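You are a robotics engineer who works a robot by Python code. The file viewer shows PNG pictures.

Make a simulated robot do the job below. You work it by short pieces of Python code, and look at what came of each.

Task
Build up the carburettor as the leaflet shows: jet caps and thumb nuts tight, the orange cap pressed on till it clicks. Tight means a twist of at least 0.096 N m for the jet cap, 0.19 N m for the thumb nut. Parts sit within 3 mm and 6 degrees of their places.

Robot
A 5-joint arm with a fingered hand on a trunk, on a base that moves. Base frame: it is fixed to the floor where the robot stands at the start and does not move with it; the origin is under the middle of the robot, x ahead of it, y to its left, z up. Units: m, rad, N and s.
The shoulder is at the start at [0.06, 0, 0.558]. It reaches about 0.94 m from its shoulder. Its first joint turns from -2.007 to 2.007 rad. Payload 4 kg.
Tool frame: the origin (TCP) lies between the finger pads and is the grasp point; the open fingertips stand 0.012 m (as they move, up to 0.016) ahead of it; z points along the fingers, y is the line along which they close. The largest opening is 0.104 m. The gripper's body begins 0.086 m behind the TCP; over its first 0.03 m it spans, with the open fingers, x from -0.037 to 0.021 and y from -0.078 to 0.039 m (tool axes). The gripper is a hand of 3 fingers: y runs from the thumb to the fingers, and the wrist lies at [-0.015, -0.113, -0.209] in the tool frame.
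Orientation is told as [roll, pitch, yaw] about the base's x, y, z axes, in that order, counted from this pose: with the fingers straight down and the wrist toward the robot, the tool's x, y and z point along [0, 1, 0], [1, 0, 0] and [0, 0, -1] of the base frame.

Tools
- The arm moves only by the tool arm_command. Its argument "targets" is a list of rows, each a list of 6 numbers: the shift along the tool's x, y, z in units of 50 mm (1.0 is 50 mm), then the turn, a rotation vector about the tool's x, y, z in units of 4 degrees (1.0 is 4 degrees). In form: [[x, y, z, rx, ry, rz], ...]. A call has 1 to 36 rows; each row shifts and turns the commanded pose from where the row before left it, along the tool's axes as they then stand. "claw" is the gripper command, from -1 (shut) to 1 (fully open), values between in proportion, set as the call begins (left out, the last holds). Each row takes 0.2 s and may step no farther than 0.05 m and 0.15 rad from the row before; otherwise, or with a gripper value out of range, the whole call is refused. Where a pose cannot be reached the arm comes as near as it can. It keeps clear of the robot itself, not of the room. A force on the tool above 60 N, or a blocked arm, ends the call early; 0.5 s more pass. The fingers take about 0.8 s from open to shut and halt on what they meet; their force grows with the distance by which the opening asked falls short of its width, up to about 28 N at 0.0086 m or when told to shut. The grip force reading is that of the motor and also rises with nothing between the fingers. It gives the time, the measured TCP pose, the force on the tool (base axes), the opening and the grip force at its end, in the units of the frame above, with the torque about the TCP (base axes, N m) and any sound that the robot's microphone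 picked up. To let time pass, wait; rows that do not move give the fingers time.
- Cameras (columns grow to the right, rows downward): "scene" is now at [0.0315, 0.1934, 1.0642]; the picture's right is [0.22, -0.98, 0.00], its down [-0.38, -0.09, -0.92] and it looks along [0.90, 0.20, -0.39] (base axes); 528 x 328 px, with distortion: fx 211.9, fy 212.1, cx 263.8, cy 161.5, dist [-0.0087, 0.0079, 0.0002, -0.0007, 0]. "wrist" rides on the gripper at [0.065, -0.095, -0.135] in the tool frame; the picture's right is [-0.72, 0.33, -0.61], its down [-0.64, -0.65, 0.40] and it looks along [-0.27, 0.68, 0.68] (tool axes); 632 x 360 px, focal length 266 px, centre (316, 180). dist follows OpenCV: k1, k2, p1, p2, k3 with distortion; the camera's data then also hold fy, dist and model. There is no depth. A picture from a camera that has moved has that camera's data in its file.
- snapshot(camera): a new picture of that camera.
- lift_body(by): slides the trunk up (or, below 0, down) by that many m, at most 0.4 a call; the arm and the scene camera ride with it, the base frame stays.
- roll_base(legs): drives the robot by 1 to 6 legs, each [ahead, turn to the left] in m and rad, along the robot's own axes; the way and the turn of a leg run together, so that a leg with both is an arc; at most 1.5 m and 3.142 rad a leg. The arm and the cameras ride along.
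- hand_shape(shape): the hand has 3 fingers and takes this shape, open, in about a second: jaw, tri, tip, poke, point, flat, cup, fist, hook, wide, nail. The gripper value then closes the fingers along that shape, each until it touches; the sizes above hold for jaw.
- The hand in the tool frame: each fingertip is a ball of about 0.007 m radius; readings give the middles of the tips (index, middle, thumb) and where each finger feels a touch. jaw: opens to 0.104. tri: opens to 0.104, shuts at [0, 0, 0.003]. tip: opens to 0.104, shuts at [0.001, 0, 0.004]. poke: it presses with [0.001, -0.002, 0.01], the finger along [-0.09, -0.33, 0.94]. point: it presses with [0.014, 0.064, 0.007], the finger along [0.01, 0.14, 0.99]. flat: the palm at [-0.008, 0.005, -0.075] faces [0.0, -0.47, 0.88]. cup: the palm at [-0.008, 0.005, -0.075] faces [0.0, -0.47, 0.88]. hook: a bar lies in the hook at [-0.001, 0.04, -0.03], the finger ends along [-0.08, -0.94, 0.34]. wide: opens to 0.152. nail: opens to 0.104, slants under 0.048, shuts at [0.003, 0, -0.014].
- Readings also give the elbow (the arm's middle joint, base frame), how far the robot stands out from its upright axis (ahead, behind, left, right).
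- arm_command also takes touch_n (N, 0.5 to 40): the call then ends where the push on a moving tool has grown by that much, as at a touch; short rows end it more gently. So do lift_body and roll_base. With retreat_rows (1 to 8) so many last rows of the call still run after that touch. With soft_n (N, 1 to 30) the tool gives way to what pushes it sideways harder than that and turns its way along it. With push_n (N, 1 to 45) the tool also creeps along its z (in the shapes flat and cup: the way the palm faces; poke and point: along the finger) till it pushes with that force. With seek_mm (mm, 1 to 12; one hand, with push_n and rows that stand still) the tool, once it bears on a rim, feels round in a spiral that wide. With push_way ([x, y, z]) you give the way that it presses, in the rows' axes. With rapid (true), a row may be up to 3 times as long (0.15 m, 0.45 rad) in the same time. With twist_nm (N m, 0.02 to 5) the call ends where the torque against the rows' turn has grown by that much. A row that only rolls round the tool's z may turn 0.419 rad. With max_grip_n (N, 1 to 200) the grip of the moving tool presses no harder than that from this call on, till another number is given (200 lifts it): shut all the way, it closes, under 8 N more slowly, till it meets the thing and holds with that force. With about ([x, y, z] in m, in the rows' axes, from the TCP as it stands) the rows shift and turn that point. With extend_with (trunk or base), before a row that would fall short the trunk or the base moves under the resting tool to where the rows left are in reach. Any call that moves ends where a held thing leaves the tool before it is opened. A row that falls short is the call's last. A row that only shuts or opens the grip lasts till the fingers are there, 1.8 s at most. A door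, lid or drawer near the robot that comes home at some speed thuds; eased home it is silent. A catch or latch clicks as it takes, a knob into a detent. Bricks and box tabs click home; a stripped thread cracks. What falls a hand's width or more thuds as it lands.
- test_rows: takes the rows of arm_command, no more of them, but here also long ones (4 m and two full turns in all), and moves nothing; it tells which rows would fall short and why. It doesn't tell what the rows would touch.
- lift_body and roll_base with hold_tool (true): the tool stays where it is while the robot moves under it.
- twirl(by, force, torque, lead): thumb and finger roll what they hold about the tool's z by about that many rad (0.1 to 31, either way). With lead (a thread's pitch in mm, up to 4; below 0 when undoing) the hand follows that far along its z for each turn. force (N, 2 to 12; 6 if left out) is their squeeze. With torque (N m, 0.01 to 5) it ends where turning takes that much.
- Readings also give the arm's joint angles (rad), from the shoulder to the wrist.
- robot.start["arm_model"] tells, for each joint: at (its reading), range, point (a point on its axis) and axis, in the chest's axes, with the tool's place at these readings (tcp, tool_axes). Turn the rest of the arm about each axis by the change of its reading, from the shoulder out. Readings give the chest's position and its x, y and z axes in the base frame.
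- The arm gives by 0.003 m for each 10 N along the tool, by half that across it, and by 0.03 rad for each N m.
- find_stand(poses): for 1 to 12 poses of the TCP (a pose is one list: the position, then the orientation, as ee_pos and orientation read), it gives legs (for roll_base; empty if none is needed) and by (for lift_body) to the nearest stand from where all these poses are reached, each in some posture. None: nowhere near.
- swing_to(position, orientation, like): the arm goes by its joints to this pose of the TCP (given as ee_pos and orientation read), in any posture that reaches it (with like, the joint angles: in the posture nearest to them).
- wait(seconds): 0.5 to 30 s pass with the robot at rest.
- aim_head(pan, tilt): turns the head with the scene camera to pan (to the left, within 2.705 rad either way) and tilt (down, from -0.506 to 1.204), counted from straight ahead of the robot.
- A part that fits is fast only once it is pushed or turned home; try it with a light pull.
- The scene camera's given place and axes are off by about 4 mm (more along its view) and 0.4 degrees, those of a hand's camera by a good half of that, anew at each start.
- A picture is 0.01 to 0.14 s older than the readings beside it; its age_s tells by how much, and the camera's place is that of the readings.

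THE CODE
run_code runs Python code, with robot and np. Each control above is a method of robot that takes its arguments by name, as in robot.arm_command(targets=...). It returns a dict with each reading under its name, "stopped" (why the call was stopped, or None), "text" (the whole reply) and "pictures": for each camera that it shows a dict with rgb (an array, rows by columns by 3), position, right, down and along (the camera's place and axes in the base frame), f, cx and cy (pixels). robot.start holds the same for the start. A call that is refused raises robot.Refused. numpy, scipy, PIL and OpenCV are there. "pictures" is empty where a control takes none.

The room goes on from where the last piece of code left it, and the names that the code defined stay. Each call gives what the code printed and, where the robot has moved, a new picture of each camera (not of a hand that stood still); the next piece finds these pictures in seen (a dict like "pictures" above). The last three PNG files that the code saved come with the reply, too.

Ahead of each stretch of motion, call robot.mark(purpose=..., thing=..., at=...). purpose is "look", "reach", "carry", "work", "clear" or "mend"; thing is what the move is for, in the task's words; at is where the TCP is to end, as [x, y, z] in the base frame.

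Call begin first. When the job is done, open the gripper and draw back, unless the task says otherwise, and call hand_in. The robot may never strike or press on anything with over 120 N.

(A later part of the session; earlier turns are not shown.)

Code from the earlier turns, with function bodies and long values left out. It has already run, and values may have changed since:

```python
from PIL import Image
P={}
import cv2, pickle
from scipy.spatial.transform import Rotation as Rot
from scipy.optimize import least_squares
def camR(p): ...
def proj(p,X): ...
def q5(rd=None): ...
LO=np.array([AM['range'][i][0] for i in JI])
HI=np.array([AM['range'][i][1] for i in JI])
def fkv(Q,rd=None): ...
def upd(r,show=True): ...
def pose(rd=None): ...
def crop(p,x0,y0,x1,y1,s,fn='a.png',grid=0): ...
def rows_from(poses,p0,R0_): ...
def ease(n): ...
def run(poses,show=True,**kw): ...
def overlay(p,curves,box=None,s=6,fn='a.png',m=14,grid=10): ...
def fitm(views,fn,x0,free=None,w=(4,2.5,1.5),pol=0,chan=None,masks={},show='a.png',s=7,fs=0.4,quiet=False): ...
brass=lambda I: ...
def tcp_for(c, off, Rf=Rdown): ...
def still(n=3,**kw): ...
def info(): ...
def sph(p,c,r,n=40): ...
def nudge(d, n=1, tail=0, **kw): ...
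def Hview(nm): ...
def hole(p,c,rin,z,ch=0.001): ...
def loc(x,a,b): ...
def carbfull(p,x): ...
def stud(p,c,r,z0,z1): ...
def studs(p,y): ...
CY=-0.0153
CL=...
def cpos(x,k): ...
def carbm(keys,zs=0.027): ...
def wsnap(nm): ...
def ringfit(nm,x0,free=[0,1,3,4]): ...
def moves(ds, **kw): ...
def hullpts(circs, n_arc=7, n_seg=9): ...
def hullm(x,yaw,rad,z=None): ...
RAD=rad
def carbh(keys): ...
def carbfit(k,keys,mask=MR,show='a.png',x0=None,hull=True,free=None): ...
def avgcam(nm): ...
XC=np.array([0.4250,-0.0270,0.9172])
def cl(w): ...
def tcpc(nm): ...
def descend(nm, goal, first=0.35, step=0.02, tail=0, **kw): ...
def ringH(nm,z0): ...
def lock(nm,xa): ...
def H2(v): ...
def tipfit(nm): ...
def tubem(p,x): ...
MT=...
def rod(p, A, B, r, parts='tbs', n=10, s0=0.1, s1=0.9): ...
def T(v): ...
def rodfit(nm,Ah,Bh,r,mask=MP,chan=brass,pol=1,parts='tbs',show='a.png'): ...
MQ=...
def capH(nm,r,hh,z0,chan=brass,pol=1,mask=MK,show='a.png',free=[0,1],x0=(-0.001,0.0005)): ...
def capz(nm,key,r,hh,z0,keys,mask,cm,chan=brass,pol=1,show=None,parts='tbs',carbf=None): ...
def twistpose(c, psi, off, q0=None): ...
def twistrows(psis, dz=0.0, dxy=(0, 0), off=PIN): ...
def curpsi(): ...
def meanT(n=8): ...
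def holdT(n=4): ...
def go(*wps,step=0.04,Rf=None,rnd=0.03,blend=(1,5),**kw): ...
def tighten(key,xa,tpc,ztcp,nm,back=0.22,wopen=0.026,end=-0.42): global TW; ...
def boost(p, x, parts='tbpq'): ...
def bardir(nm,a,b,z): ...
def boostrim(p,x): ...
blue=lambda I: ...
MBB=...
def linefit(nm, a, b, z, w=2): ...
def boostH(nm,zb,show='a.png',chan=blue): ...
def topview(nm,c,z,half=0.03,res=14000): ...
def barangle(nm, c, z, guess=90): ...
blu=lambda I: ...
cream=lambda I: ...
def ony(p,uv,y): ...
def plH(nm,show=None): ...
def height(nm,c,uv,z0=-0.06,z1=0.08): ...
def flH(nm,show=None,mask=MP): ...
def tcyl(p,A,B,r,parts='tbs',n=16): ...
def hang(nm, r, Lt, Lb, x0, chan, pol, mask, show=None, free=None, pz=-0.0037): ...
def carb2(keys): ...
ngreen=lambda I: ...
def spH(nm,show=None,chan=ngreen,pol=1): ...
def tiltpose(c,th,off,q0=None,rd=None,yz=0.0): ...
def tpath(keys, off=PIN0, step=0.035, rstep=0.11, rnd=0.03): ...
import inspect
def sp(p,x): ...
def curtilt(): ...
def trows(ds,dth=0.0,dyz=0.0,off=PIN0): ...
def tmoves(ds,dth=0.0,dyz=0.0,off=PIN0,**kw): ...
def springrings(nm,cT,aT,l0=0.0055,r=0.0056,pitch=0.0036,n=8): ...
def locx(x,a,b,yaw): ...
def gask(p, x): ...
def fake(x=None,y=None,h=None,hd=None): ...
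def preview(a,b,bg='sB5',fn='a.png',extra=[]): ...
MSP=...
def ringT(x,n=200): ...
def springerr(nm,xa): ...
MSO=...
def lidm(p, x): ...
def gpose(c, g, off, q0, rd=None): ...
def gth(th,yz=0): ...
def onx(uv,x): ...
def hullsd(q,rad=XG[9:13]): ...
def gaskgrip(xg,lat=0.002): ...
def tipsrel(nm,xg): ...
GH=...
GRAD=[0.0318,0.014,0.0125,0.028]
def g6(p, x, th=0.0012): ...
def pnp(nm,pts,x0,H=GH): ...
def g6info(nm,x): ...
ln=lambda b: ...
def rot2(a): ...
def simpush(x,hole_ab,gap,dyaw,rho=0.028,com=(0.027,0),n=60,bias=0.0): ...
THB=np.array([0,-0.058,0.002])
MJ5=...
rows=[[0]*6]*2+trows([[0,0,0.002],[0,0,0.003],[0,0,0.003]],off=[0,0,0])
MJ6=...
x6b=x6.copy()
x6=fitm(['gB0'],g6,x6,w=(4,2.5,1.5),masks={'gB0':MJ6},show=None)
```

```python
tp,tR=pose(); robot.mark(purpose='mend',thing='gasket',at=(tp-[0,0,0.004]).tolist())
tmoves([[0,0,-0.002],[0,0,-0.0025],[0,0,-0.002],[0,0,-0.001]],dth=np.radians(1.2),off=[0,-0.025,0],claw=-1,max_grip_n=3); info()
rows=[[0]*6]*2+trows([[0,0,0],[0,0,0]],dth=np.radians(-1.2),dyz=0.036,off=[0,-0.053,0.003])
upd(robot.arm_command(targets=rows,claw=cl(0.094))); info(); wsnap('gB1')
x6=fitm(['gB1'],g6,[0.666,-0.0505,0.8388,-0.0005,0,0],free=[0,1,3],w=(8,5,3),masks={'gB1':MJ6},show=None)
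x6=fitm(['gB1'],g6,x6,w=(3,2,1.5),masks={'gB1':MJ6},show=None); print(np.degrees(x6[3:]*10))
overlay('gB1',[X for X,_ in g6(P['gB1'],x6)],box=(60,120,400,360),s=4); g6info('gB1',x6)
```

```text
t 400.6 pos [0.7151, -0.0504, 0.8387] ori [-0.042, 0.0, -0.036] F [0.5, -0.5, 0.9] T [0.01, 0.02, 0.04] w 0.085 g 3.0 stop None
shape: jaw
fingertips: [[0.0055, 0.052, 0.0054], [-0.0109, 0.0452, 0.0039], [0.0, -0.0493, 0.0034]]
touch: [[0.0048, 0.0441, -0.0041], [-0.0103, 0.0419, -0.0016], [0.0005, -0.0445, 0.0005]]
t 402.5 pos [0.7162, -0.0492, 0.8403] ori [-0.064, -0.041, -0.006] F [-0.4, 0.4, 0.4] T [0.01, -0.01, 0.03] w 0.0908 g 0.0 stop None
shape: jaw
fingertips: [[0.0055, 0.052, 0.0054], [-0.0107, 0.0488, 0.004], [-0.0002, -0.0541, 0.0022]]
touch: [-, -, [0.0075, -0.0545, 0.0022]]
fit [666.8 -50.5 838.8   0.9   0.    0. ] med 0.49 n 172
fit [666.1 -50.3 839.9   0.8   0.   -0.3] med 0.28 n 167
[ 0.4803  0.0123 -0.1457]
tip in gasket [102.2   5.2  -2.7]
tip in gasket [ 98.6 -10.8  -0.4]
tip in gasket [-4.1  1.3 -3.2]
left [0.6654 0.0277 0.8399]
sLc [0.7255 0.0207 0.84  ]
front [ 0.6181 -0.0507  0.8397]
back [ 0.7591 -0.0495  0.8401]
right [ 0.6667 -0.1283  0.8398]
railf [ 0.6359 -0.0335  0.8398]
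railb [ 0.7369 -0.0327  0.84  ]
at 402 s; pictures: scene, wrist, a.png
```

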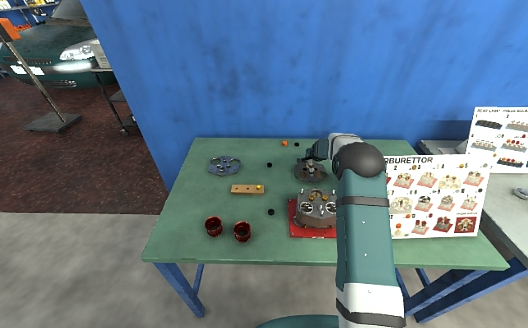

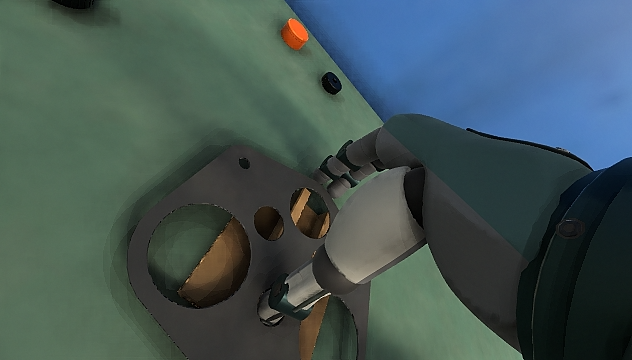

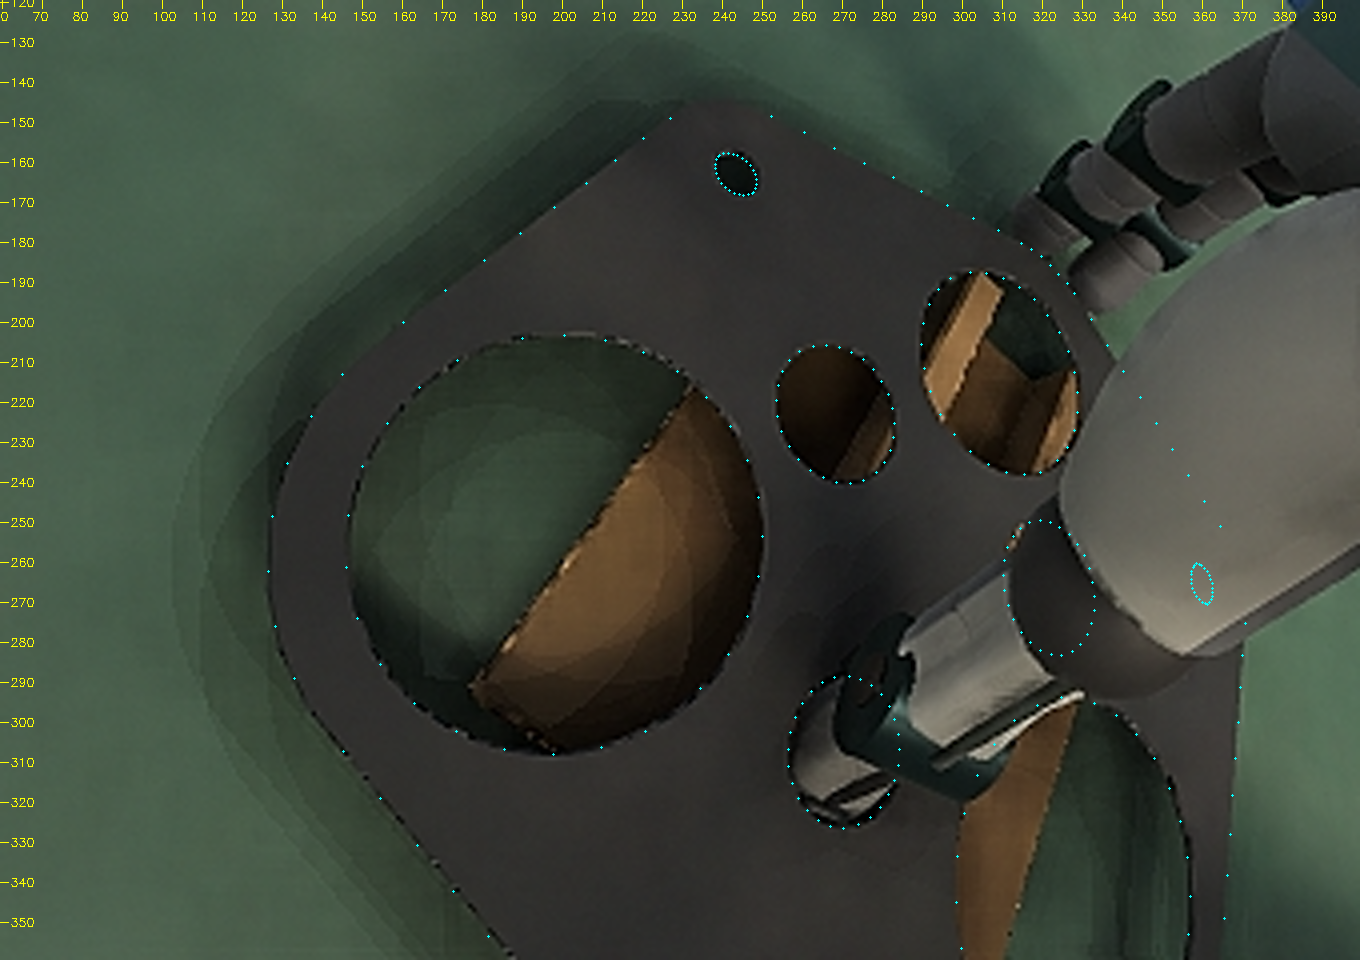

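```python
robot.mark(purpose='reach',thing='gasket',at=pose()[0].tolist())
rows=trows([[0,0.0008,-0.0006]],off=THB)+[[0]*6]*3
upd(robot.arm_command(targets=rows,claw=-1,max_grip_n=4)); info()
robot.mark(purpose='carry',thing='gasket',at=[0.472,-0.028,0.94])
tmoves([[0,0,0.002],[0,0,0.004],[0,0,0.004]],off=[0,0,0]); info(); wsnap('gB2')
x6=fitm(['gB2'],g6,x6+[0,0,0.010,0,0,0],w=(6,4,2.5,1.5),masks={'gB2':MJ6},show=None); print(np.degrees(x6[3:]*10))
overlay('gB2',[X for X,_ in g6(P['gB2'],x6)],box=(60,120,400,360),s=4); g6info('gB2',x6)
```

```text
t 403.8 pos [0.7159, -0.0488, 0.84] ori [-0.062, -0.037, -0.006] F [-0.8, -0.6, -0.1] T [-0.02, 0.0, 0.04] w 0.0837 g 3.8 stop None
mean force: [0.07, -0.74, -0.19]
shape: jaw
fingertips: [[0.0063, 0.0484, 0.0041], [-0.0114, 0.0469, 0.0038], [0.0004, -0.0496, 0.0026]]
touch: [[0.0051, 0.0435, 0.004], [-0.0096, 0.0411, 0.0043], [0.0002, -0.0463, 0.0012]]
t 404.9 pos [0.714, -0.0478, 0.8486] ori [-0.061, -0.036, -0.006] F [0.3, 0.0, 0.1] T [0.01, -0.05, 0.01] w 0.0836 g 3.7 stop None
shape: jaw
fingertips: [[0.0063, 0.0484, 0.0041], [-0.0114, 0.0469, 0.0038], [0.0004, -0.0496, 0.0026]]
touch: [[0.0048, 0.0435, 0.0049], [-0.0098, 0.0412, 0.0038], [-0.0004, -0.0449, 0.0011]]
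fit [664.8 -48.3 848.5   0.   -2.7  -0.1] med 0.26 n 170
[ 0.0193 -1.5393 -0.0709]
tip in gasket [98.2  6.4 -2.2]
tip in gasket [ 96.5 -11.2  -1.3]
tip in gasket [ 0.2  1.3 -3.9]
left [0.6648 0.0297 0.8464]
sLc [0.7248 0.0222 0.8467]
front [ 0.6168 -0.0483  0.8484]
back [ 0.7578 -0.0483  0.8486]
right [ 0.6649 -0.1263  0.8506]
railf [ 0.6348 -0.0313  0.848 ]
railb [ 0.7358 -0.0313  0.8481]
at 405 s; pictures: scene, wrist, a.png
```

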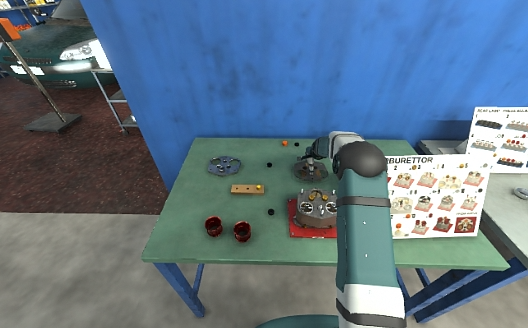

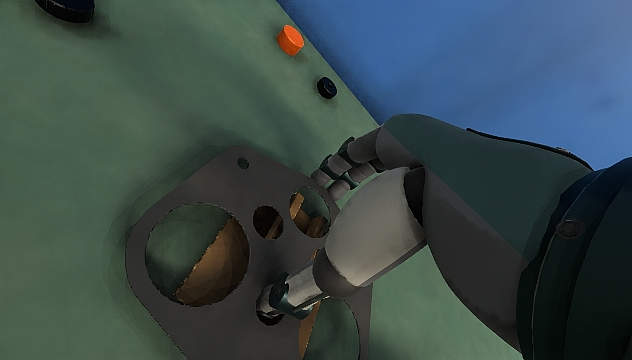

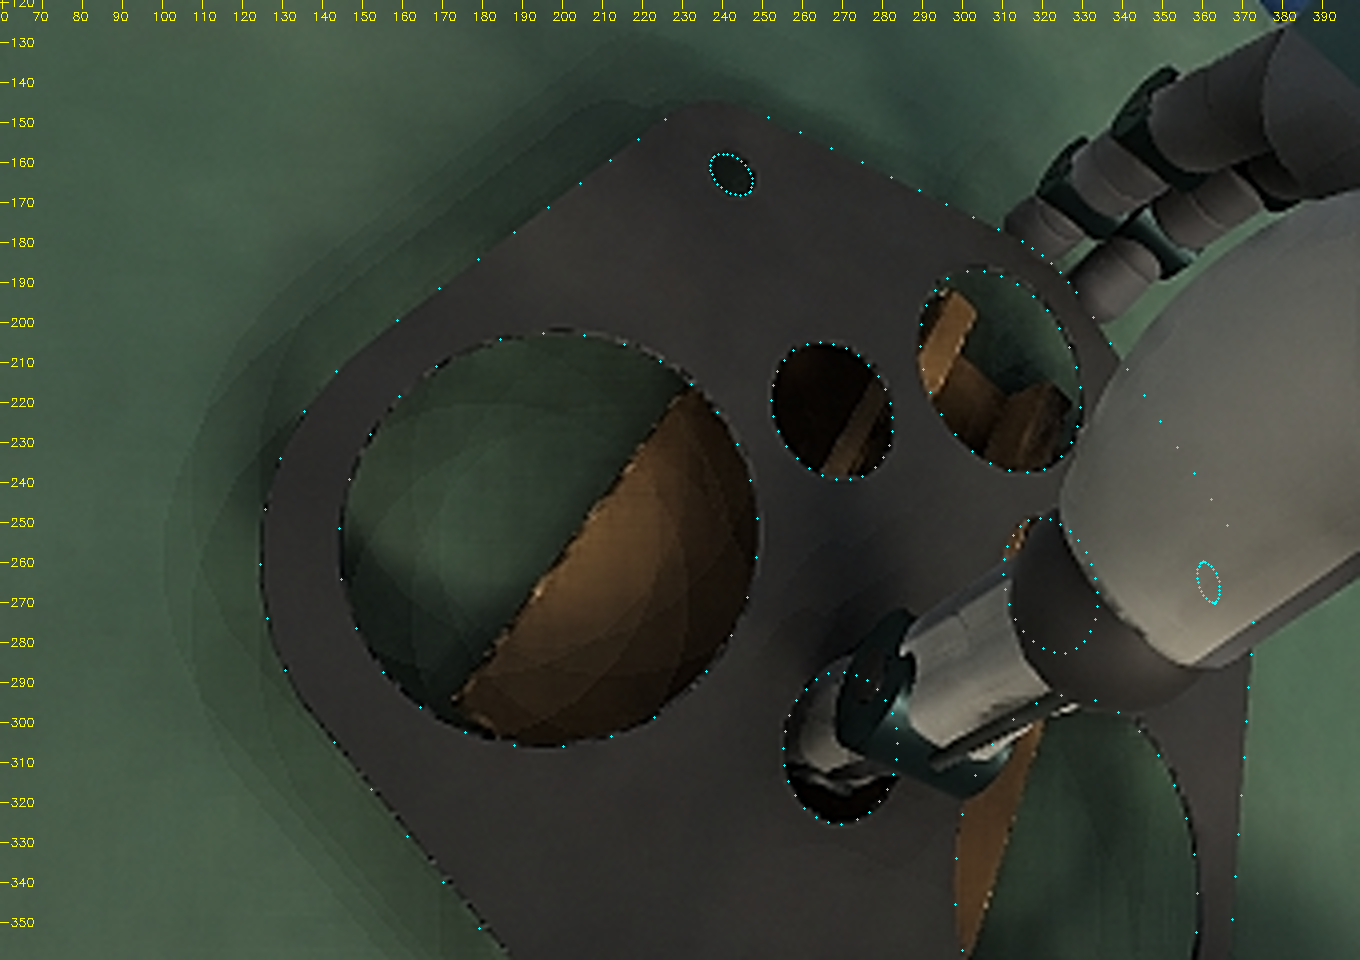

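```python
def R6f(x): return Rot.from_euler('xyz',[x[4]*10,x[5]*10,x[3]*10]).as_matrix()
def inhand(nm,x):
    tp,tR=pose(P[nm]['rd']); return tR.T@(x[:3]-tcpc(nm)), tR.T@R6f(x)
def objpose(c,yaw,ih,q0,pitch=0.0,rd=None,roll=None):
    pg,Rg=ih
    def f(q):
        a,b=fkv(q,rd); e=Rot.from_matrix(b[0]@Rg).as_euler('xyz')
        w=(e[2]-yaw+np.pi)%(2*np.pi)-np.pi if roll is None else e[0]-roll
        return np.r_[a[0]+b[0]@pg-c,0.1*w,0.1*(e[1]-pitch)]
    o=least_squares(f,np.clip(q0,LO+1e-6,HI-1e-6),bounds=(LO,HI),xtol=1e-12,ftol=1e-12,gtol=1e-14); a,b=fkv(o.x,rd)
    return a[0],b[0],o.x,np.abs(f(o.x)).max(),Rot.from_matrix(b[0]@Rg).as_euler('xyz')
IH=inhand('gB2',x6); print(IH[0]*1000)
a,b,q,e,eu=objpose(XC+[0,0,0.038],CY,IH,q5()); print(a,q,e,np.degrees(eu))
tp,tR=pose(); c0=tp+tR@IH[0]; e0=Rot.from_matrix(tR@IH[1]).as_euler('xyz')
def spline(W,step=0.035,rnd=0.03):
    W=[np.array(w,float) for w in W]; pts=[W[0]]
    for i in range(1,len(W)-1):
        a,b,c=W[i-1],W[i],W[i+1]; la,lc=np.linalg.norm(a-b),np.linalg.norm(c-b); d=min(rnd,la/2 if i>1 else la*.9,lc/2 if i<len(W)-2 else lc*.6); A=b+(a-b)/la*d; C=b+(c-b)/lc*d
        for t in np.linspace(0,1,9): pts.append((1-t)**2*A+2*t*(1-t)*b+t*t*C)
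    pts.append(W[-1]); pts=np.array(pts); s=np.r_[0,np.cumsum(np.linalg.norm(np.diff(pts,axis=0),axis=1)+1e-9)]; n=int(np.ceil(s[-1]/step+1.3)); si=ease(n)*s[-1]
    return np.stack([np.interp(si,s,pts[:,k]) for k in range(pts.shape[1])],1)
cs=spline([c0,[c0[0]-0.035,c0[1]+0.004,0.975],[XC[0],XC[1],0.975],XC+[0,0,0.038]],step=0.028,rnd=0.05); q=q5(); ps=[]
for i,c in enumerate(cs):
    f=min(1,(i+1)/(len(cs)-3)); a,b,q,e,eu2=objpose(c,0,IH,q,pitch=e0[1]*(1-f),roll=e0[0]+f*(eu[0]-e0[0])); assert e<1e-4; ps.append((a,b))
print(cs.round(3))
run(ps); info(); wsnap('gC0')
tp,tR=pose(); x6=np.r_[tcpc('gC0')+tR@IH[0],Rot.from_matrix(tR@IH[1]).as_euler('xyz')[[2,0,1]]/10]
x6=fitm(['gC0'],g6,x6,w=(4,2.5,1.5),masks={'gC0':MJ6},show=None); print(np.degrees(x6[3:]*10))
Image.fromarray(cv2.resize(P['gC0']['rgb'],None,fx=2,fy=2,interpolation=cv2.INTER_CUBIC)).save('b.png')
overlay('gC0',[X for X,_ in g6(P['gC0'],x6)]+[X for X,_ in carb2(['sL','sF','boreL','float'])(P['gC0'],XC)],box=(90,120,400,360),s=4);
```

```text
[ -1.0302 -49.6073  -1.2409]
[ 0.4746 -0.0271  0.9556] [ 0.0869  0.0741  2.2669  0.1184 -0.0811] 8.570921750106209e-15 [-0.9748  0.     -0.8766]
[[ 0.661 -0.048  0.86 ]
 [ 0.655 -0.047  0.883]
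 [ 0.648 -0.047  0.909]
 [ 0.64  -0.046  0.934]
 [ 0.627 -0.044  0.957]
 [ 0.605 -0.042  0.971]
 [ 0.579 -0.04   0.975]
 [ 0.552 -0.038  0.975]
 [ 0.525 -0.036  0.975]
 [ 0.499 -0.033  0.975]
 [ 0.472 -0.031  0.975]
 [ 0.446 -0.029  0.975]
 [ 0.425 -0.027  0.967]
 [ 0.425 -0.027  0.955]]
t 408.2 pos [0.4762, -0.0279, 0.9561] ori [-0.055, -0.032, -0.018] F [-0.9, -0.7, -0.7] T [0.0, -0.01, 0.06] w 0.0827 g 3.9 stop None
   err [ 1.5685 -0.7747  0.4702] [-0.0038  0.0028  0.0039]
shape: jaw
fingertips: [[0.0063, 0.0484, 0.0041], [-0.0114, 0.0469, 0.0038], [-0.0013, -0.0521, 0.0029]]
touch: [[0.0049, 0.0426, 0.0032], [-0.0102, 0.0414, 0.0042], [-0.0001, -0.0455, 0.0004]]
fit [426.3 -28.  956.3   1.   -0.2   0.4] med 0.27 n 181
[ 0.5584 -0.0993  0.2332]
at 408 s; pictures: scene, wrist, b.png, a.png
```

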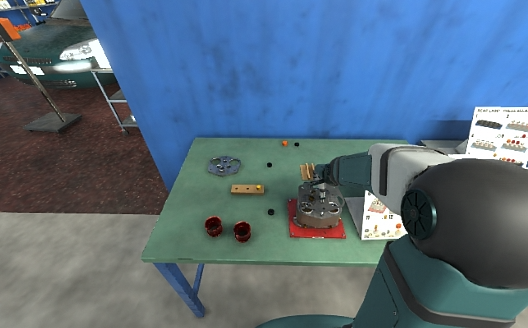

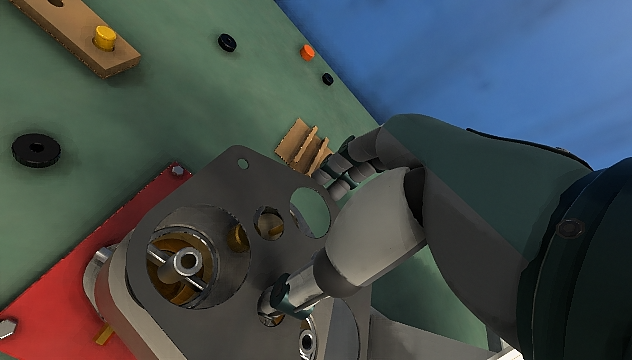

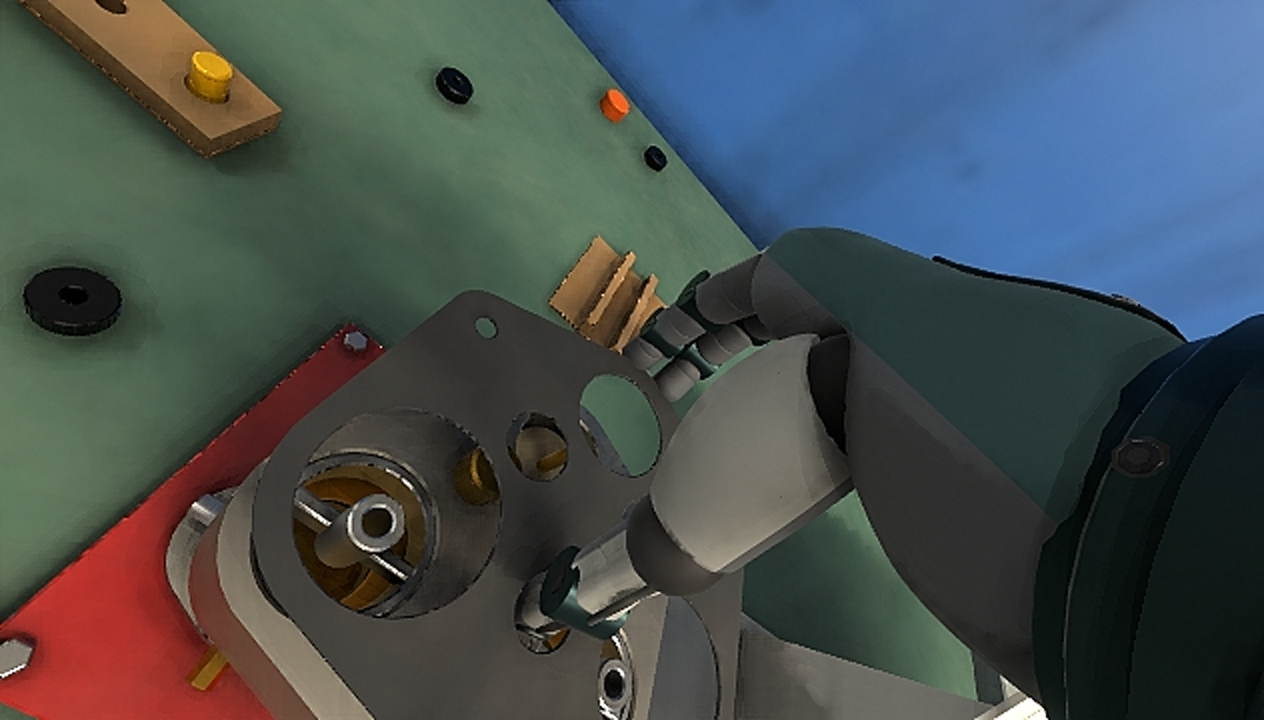

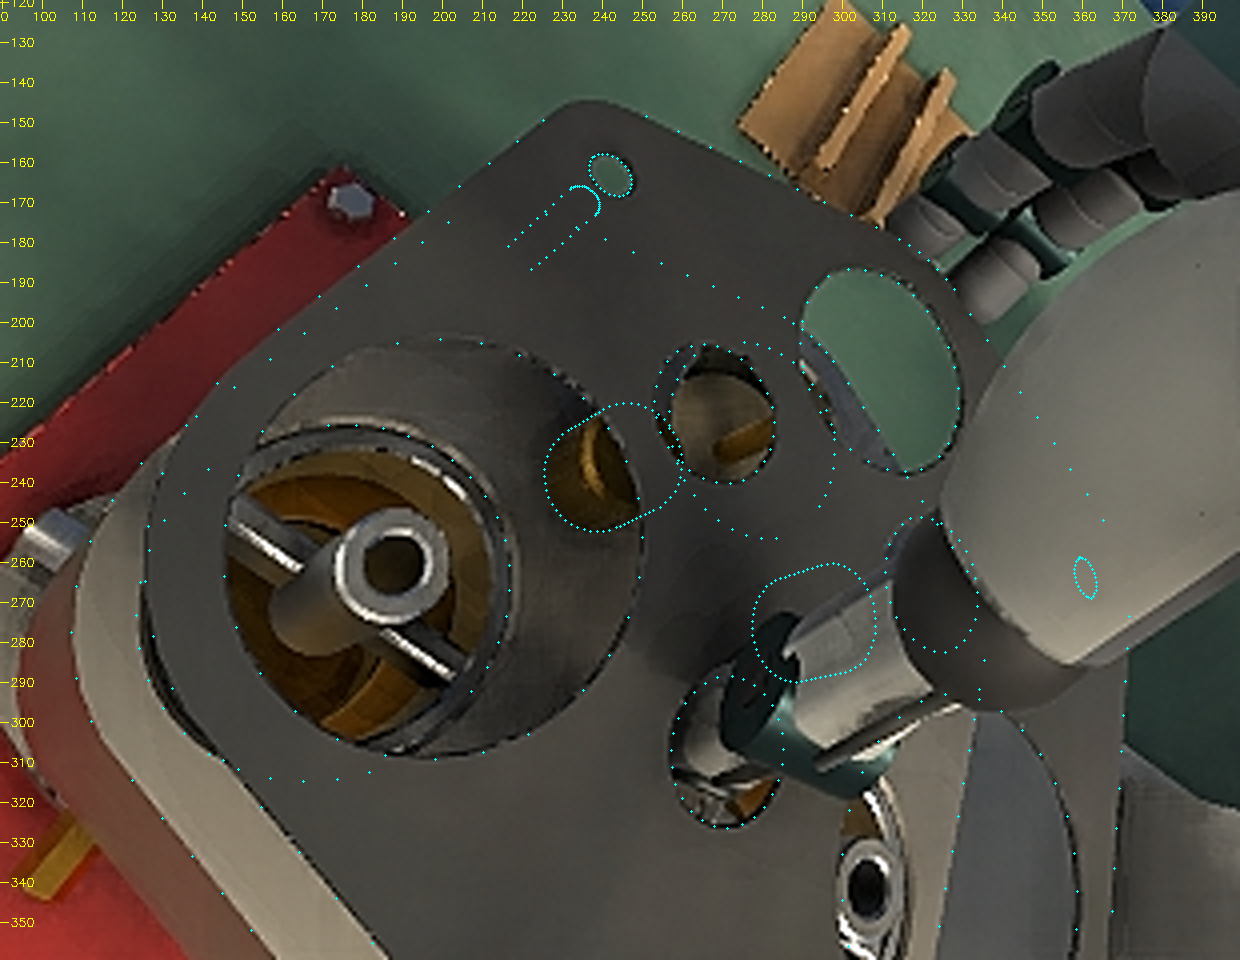

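```python
src=inspect.getsource(fitm).replace("if nm in masks: ok&=np.array([cv2.pointPolygonTest(np.array(masks[nm],np.float32),(float(a),float(b)),False)<0 for a,b in uv])",
 "if nm in masks: ok&=maskok(masks[nm],uv)&maskok(masks[nm],e)")
def maskok(m,uv):
    if isinstance(m,np.ndarray) and m.dtype==bool:
        u=np.clip(np.round(np.nan_to_num(uv[:,0])).astype(int),0,m.shape[1]-1); v=np.clip(np.round(np.nan_to_num(uv[:,1])).astype(int),0,m.shape[0]-1); return ~m[v,u]
    return np.array([cv2.pointPolygonTest(np.array(m,np.float32),(float(a),float(b)),False)<0 for a,b in uv])
exec(src,globals())
def platemask(nm,x,holes,rad,zs=(0,-0.002),poly=None,dil=2):
    p=P[nm]; R=R6f(x); vv,uu=np.mgrid[0:360,0:632]; d=np.stack([(uu-p['cx'])/p['f'],(vv-p['cy'])/p['f'],np.ones(uu.shape)],-1)@camR(p).T@R; o=R.T@(p['position']-x[:3]); m=np.zeros((360,632),bool)
    Rb,Rf,Rs,Rl=rad; C=np.array([(-.0337,0,Rf),(0,-.046,Rb),(.059,-.058,Rs),(.065,0,Rl),(.059,.058,Rs),(0,.046,Rb)]); t=np.linspace(0,2*np.pi,73); N=np.c_[np.cos(t),np.sin(t)]; sup=(N@C[:,:2].T+C[:,2]).max(1)
    for z in zs:
        s=(z-o[2])/d[...,2]; Q=o[:2]+d[...,:2]*s[...,None]; ins=((Q@N.T-sup).max(-1)<0)&(s>0)
        for a,b,r in holes.values(): ins&=np.hypot(Q[...,0]-a,Q[...,1]-b)>r
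        m|=ins
    m=m.astype(np.uint8)
    if poly is not None: cv2.fillPoly(m,[np.array(poly,np.int32)],1)
    return cv2.dilate(m,np.ones((2*dil+1,2*dil+1),np.uint8))>0
def carb3(keys,post=True):
    f=carb2(keys)
    return lambda p,x: f(p,x)
mk=platemask('gC0',x6,GH,GRAD,poly=MJ6)
xa=fitm(['gC0'],carb2(['boreL','boreR','float']),XC,masks={'gC0':mk},w=(4,2,1.2),show=None)
overlay('gC0',[X[maskok(mk,proj(P['gC0'],X))] for X,_ in carb2(['boreL','boreR','float'])(P['gC0'],xa) if maskok(mk,proj(P['gC0'],X)).any()],box=(90,120,400,360),s=4)
def holeerr(x,xa,H=GH,z=0):
    R=R6f(x)
    return {k:((R@np.r_[H[k][:2],z]+x[:3]-np.r_[cpos(xa,k),xa[2]])*1000).round(1) for k in('sF','sL','sR')}
print(holeerr(x6,xa)); print(holeerr(x6,XC))
```

```text
fit [425.1 -27.2 917.3] med 0.16 n 82
{'sF': array([ 0.9, -1.7, 39.2]), 'sL': array([-1.2,  0.6, 38.7]), 'sR': array([ 1.7,  0.6, 38.9])}
{'sF': array([ 1. , -1.9, 39.3]), 'sL': array([-1.1,  0.4, 38.8]), 'sR': array([ 1.8,  0.4, 39. ])}
at 408 s; pictures: a.png
```

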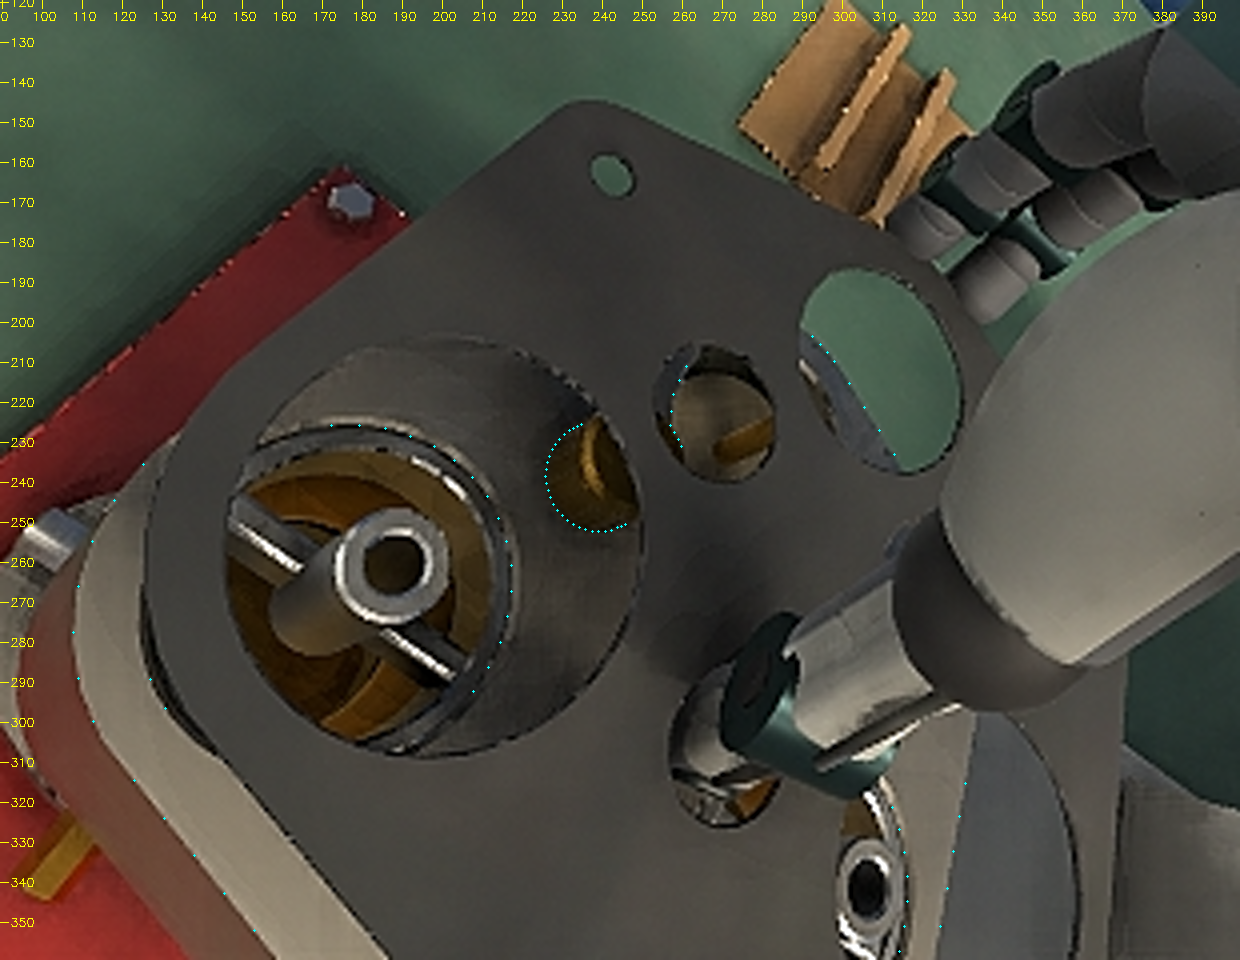

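```python
def objmove(nm,x,dpos,dyaw,dpitch,fr,hfirst=0.6,ih=None):
    ih=ih or inhand(nm,x); tp,tR=pose(); c=tp+tR@ih[0]; e0=Rot.from_matrix(tR@ih[1]).as_euler('xyz')
    a0,b0,q,e,_=objpose(c,0,ih,q5(),pitch=e0[1],roll=e0[0]); y0=_[2]; ps=[]
    for f in fr:
        h=min(1,f/hfirst); a,b,q,e,eu=objpose(c+np.array(dpos)*[h,h,f],y0+h*dyaw,ih,q,pitch=e0[1]+h*dpitch); assert e<1e-4,e; ps.append((a,b))
    print('end euler',np.degrees(eu)); return rows_from(ps,a0,b0)
def gasklook(nm,ih):
    wsnap(nm); tp,tR=pose(); x=np.r_[tcpc(nm)+tR@ih[0],Rot.from_matrix(tR@ih[1]).as_euler('xyz')[[2,0,1]]/10]
    x=fitm([nm],g6,x,w=(3,2,1.5),masks={nm:MJ6},show=None); print(np.degrees(x[3:]*10))
    mk=platemask(nm,x,GH,GRAD,poly=MJ6); xa=fitm([nm],carb2(['boreL','boreR','float']),XC,masks={nm:mk},w=(4,2,1.2),show=None)
    print('origin',((x[:3]-xa)*1000).round(1),holeerr(x,xa)); return x,xa
d=xa-x6[:3]+[0.0004,0,0.032]; print(d*1000); IH=inhand('gC0',x6)
upd(robot.arm_command(targets=objmove('gC0',x6,d,CY-x6[3]*10,-x6[5]*10,ease(4)))); info()
x6,xa=gasklook('gC1',IH)
overlay('gC1',[X for X,_ in g6(P['gC1'],x6)]+[X for X,_ in carbm(['sL'])(P['gC1'],xa)],box=(210,140,290,210),s=14);
```

```text
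[-0.8223  0.8358 -7.0426]
end euler [ 0.8983  0.     -0.8556]
t 409.3 pos [0.4763, -0.0272, 0.9501] ori [-0.036, -0.035, -0.041] F [0.0, -0.3, -0.2] T [0.03, 0.02, 0.02] w 0.0827 g 3.6 stop None
shape: jaw
fingertips: [[0.0063, 0.0484, 0.0041], [-0.0114, 0.0469, 0.0038], [-0.0013, -0.0521, 0.0029]]
touch: [[0.0049, 0.0433, 0.0037], [-0.0097, 0.0408, 0.0044], [-0.0006, -0.0448, 0.0005]]
fit [425.5 -27.4 949.8  -1.7   1.7  -0.2] med 0.29 n 177
[-0.9559  0.9715 -0.1076]
fit [425.  -27.  917.9] med 0.16 n 80
origin [ 0.5 -0.4 31.9] {'sF': array([ 0.2, -0.3, 31.9]), 'sL': array([-0.4, -0.5, 33. ]), 'sR': array([-0.5, -0.4, 31.1])}
at 409 s; pictures: scene, wrist, a.png
```

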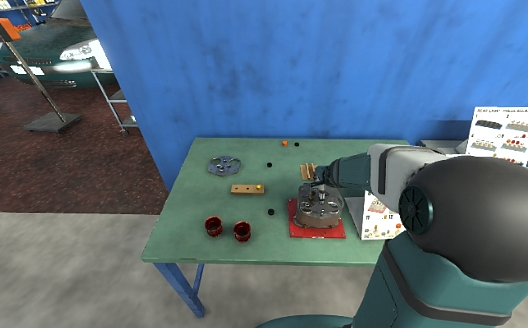

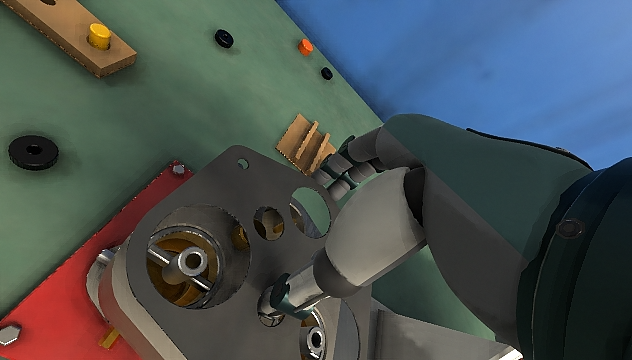

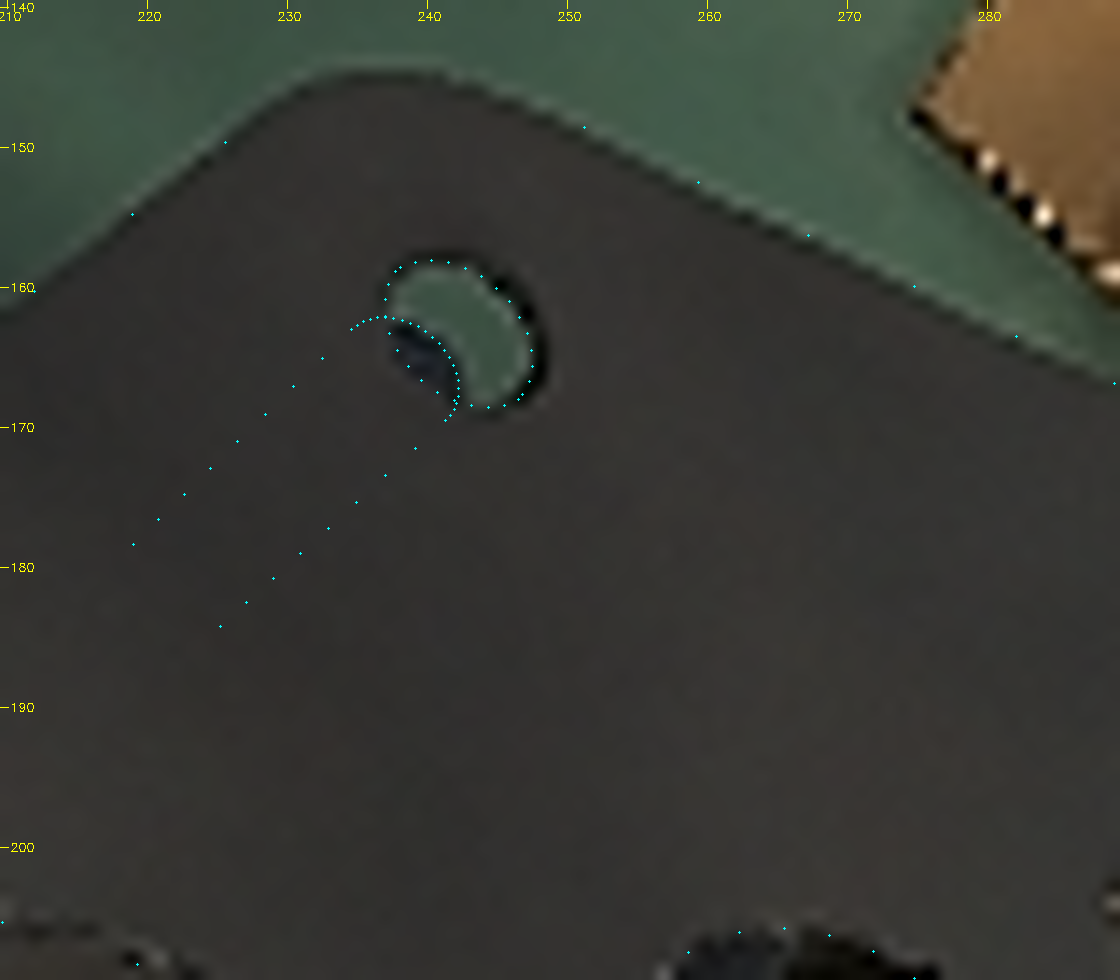

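```python
IH=inhand('gC1',x6)
upd(robot.arm_command(targets=objmove('gC1',x6,[0.0002,0.0004,-0.009],0.001,0,[0.15,0.3,0.45,0.6,0.75,0.9,1.0],hfirst=0.2),touch_n=1.5)); info()
x6,xa=gasklook('gC2',IH)
overlay('gC2',[X for X,_ in g6(P['gC2'],x6)]+[X for X,_ in carbm(['sL'])(P['gC2'],xa)],box=(210,140,290,210),s=14);
```

```text
end euler [ 0.9716 -0.1076 -1.0151]
t 410.6 pos [0.4742, -0.0275, 0.9469] ori [-0.036, -0.035, -0.041] F [-0.9, -0.4, -0.2] T [0.01, 0.0, 0.0] w 0.0826 g 4.0 stop stopped in row 4: the force on the tool changed by as much as was asked; the commanded pose now lies on the row's line, as far along as the tool got
shape: jaw
fingertips: [[0.0063, 0.0484, 0.0041], [-0.011, 0.0452, 0.0044], [-0.0013, -0.0521, 0.0029]]
touch: [[0.0052, 0.0416, 0.0039], [-0.0101, 0.0417, 0.0042], [0.0002, -0.0455, 0.0015]]
stopped in row 4: the force on the tool changed by as much as was asked; the commanded pose now lies on the row's line, as far along as the tool got
fit [425.3 -27.1 946.3  -1.6  -1.   -0.3] med 0.32 n 176
[-0.9255 -0.557  -0.1749]
fit [424.9 -27.4 917.3] med 0.15 n 84
origin [ 0.4  0.2 29. ] {'sF': array([ 0.1,  0.2, 28.9]), 'sL': array([-0.6,  0.2, 28.6]), 'sR': array([-0.7,  0.2, 29.8])}
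at 411 s; pictures: scene, wrist, a.png
```

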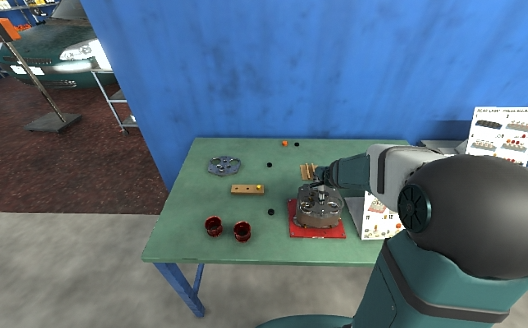

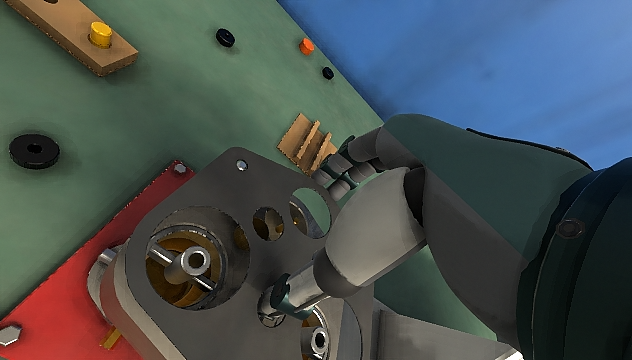

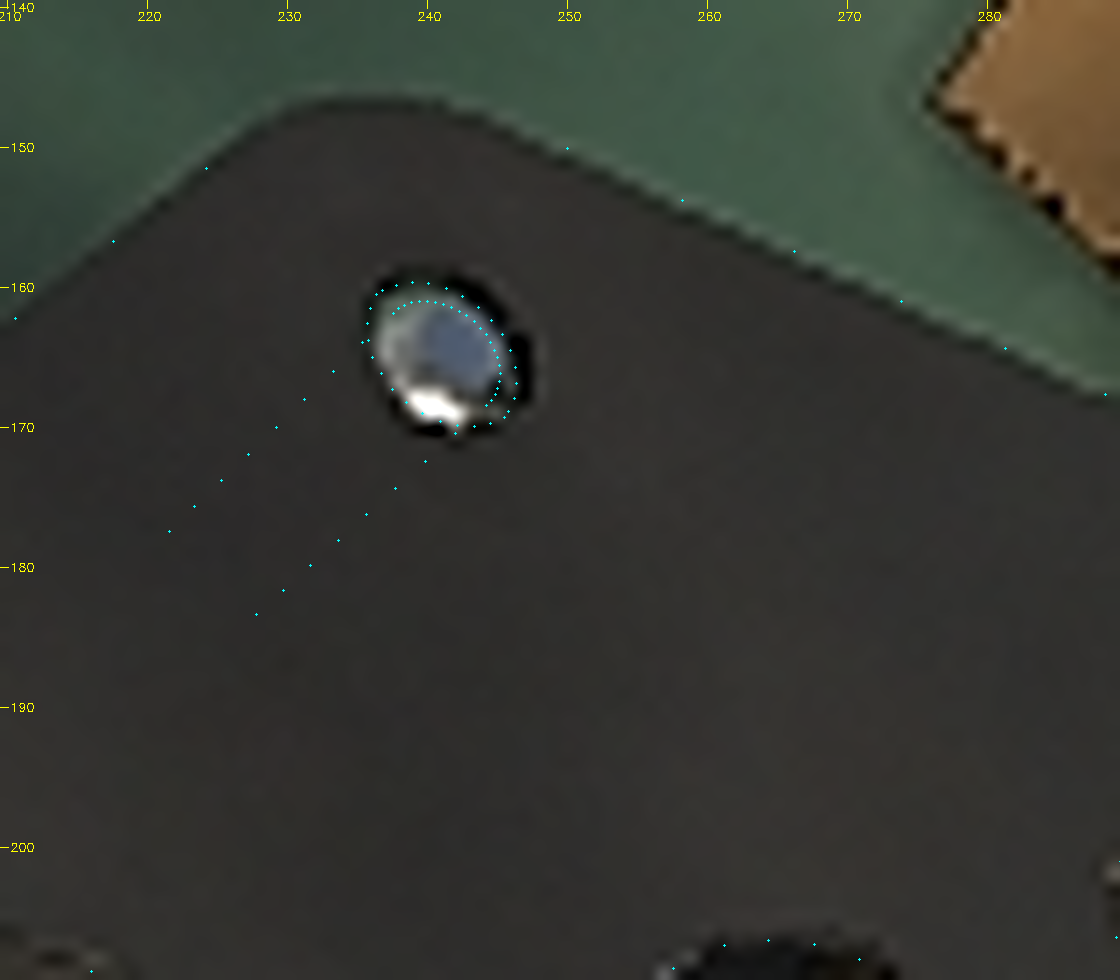

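```python
crop('gC2',215,280,385,360,8,'a.png',10)
def carbg(keys):
    def f(p,x):
        yaw=x[3]*10; o=[]
        for k in keys:
            a,b,r=CL[k]
            if k=='sF': a,b=x[4],x[7]
            if k in('sL','sR'): a,b=x[5],np.sign(b)*x[6]
            c=locx(x,a,b,yaw)
            o+= stud(p,c,r,x[2],x[2]+x[8]) if k[0]=='s' else hole(p,c,r,x[2])
        return o+hullm(x,yaw,RAD)
    return f
x0=[*XC,CY/10,-0.0337,0.059,0.058,0.0,0.027]
for nm,keys,mk_ in [('bA8',['boreL','pump','float','sF','sL','sR'],MBB),('tB5',['boreL','boreR','pump','float','sF','sL'],MT),('fA5',['boreL','pump','sL','sR'],MQ),('fA4',['boreL','pump','sL','sR'],MQ),('sC3',['boreL','float','sL','sR'],MSP),('sC5',['boreL','sL','sF'],MSO)]:
    print(nm,end=' '); fitm([nm],carbg(keys),x0,free=[0,1,2,3],masks={nm:mk_},w=(4,2,1.2),show=None)
```

```text
bA8 fit [423.8 -27.2 917.5  -2.1 -33.7  59.   58.    0.   27. ] med 0.23 n 233
tB5 fit [424.7 -26.7 917.4  -1.7 -33.7  59.   58.    0.   27. ] med 0.18 n 244
fA5 fit [425.1 -27.9 917.7  -1.7 -33.7  59.   58.    0.   27. ] med 0.22 n 134
fA4 fit [425.4 -26.8 918.1  -2.4 -33.7  59.   58.    0.   27. ] med 0.31 n 128
sC3 fit [424.2 -27.2 915.5  -2.  -33.7  59.   58.    0.   27. ] med 0.22 n 158
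sC5 fit [423.9 -27.3 915.7  -1.9 -33.7  59.   58.    0.   27. ] med 0.17 n 109
at 411 s; pictures: a.png
```

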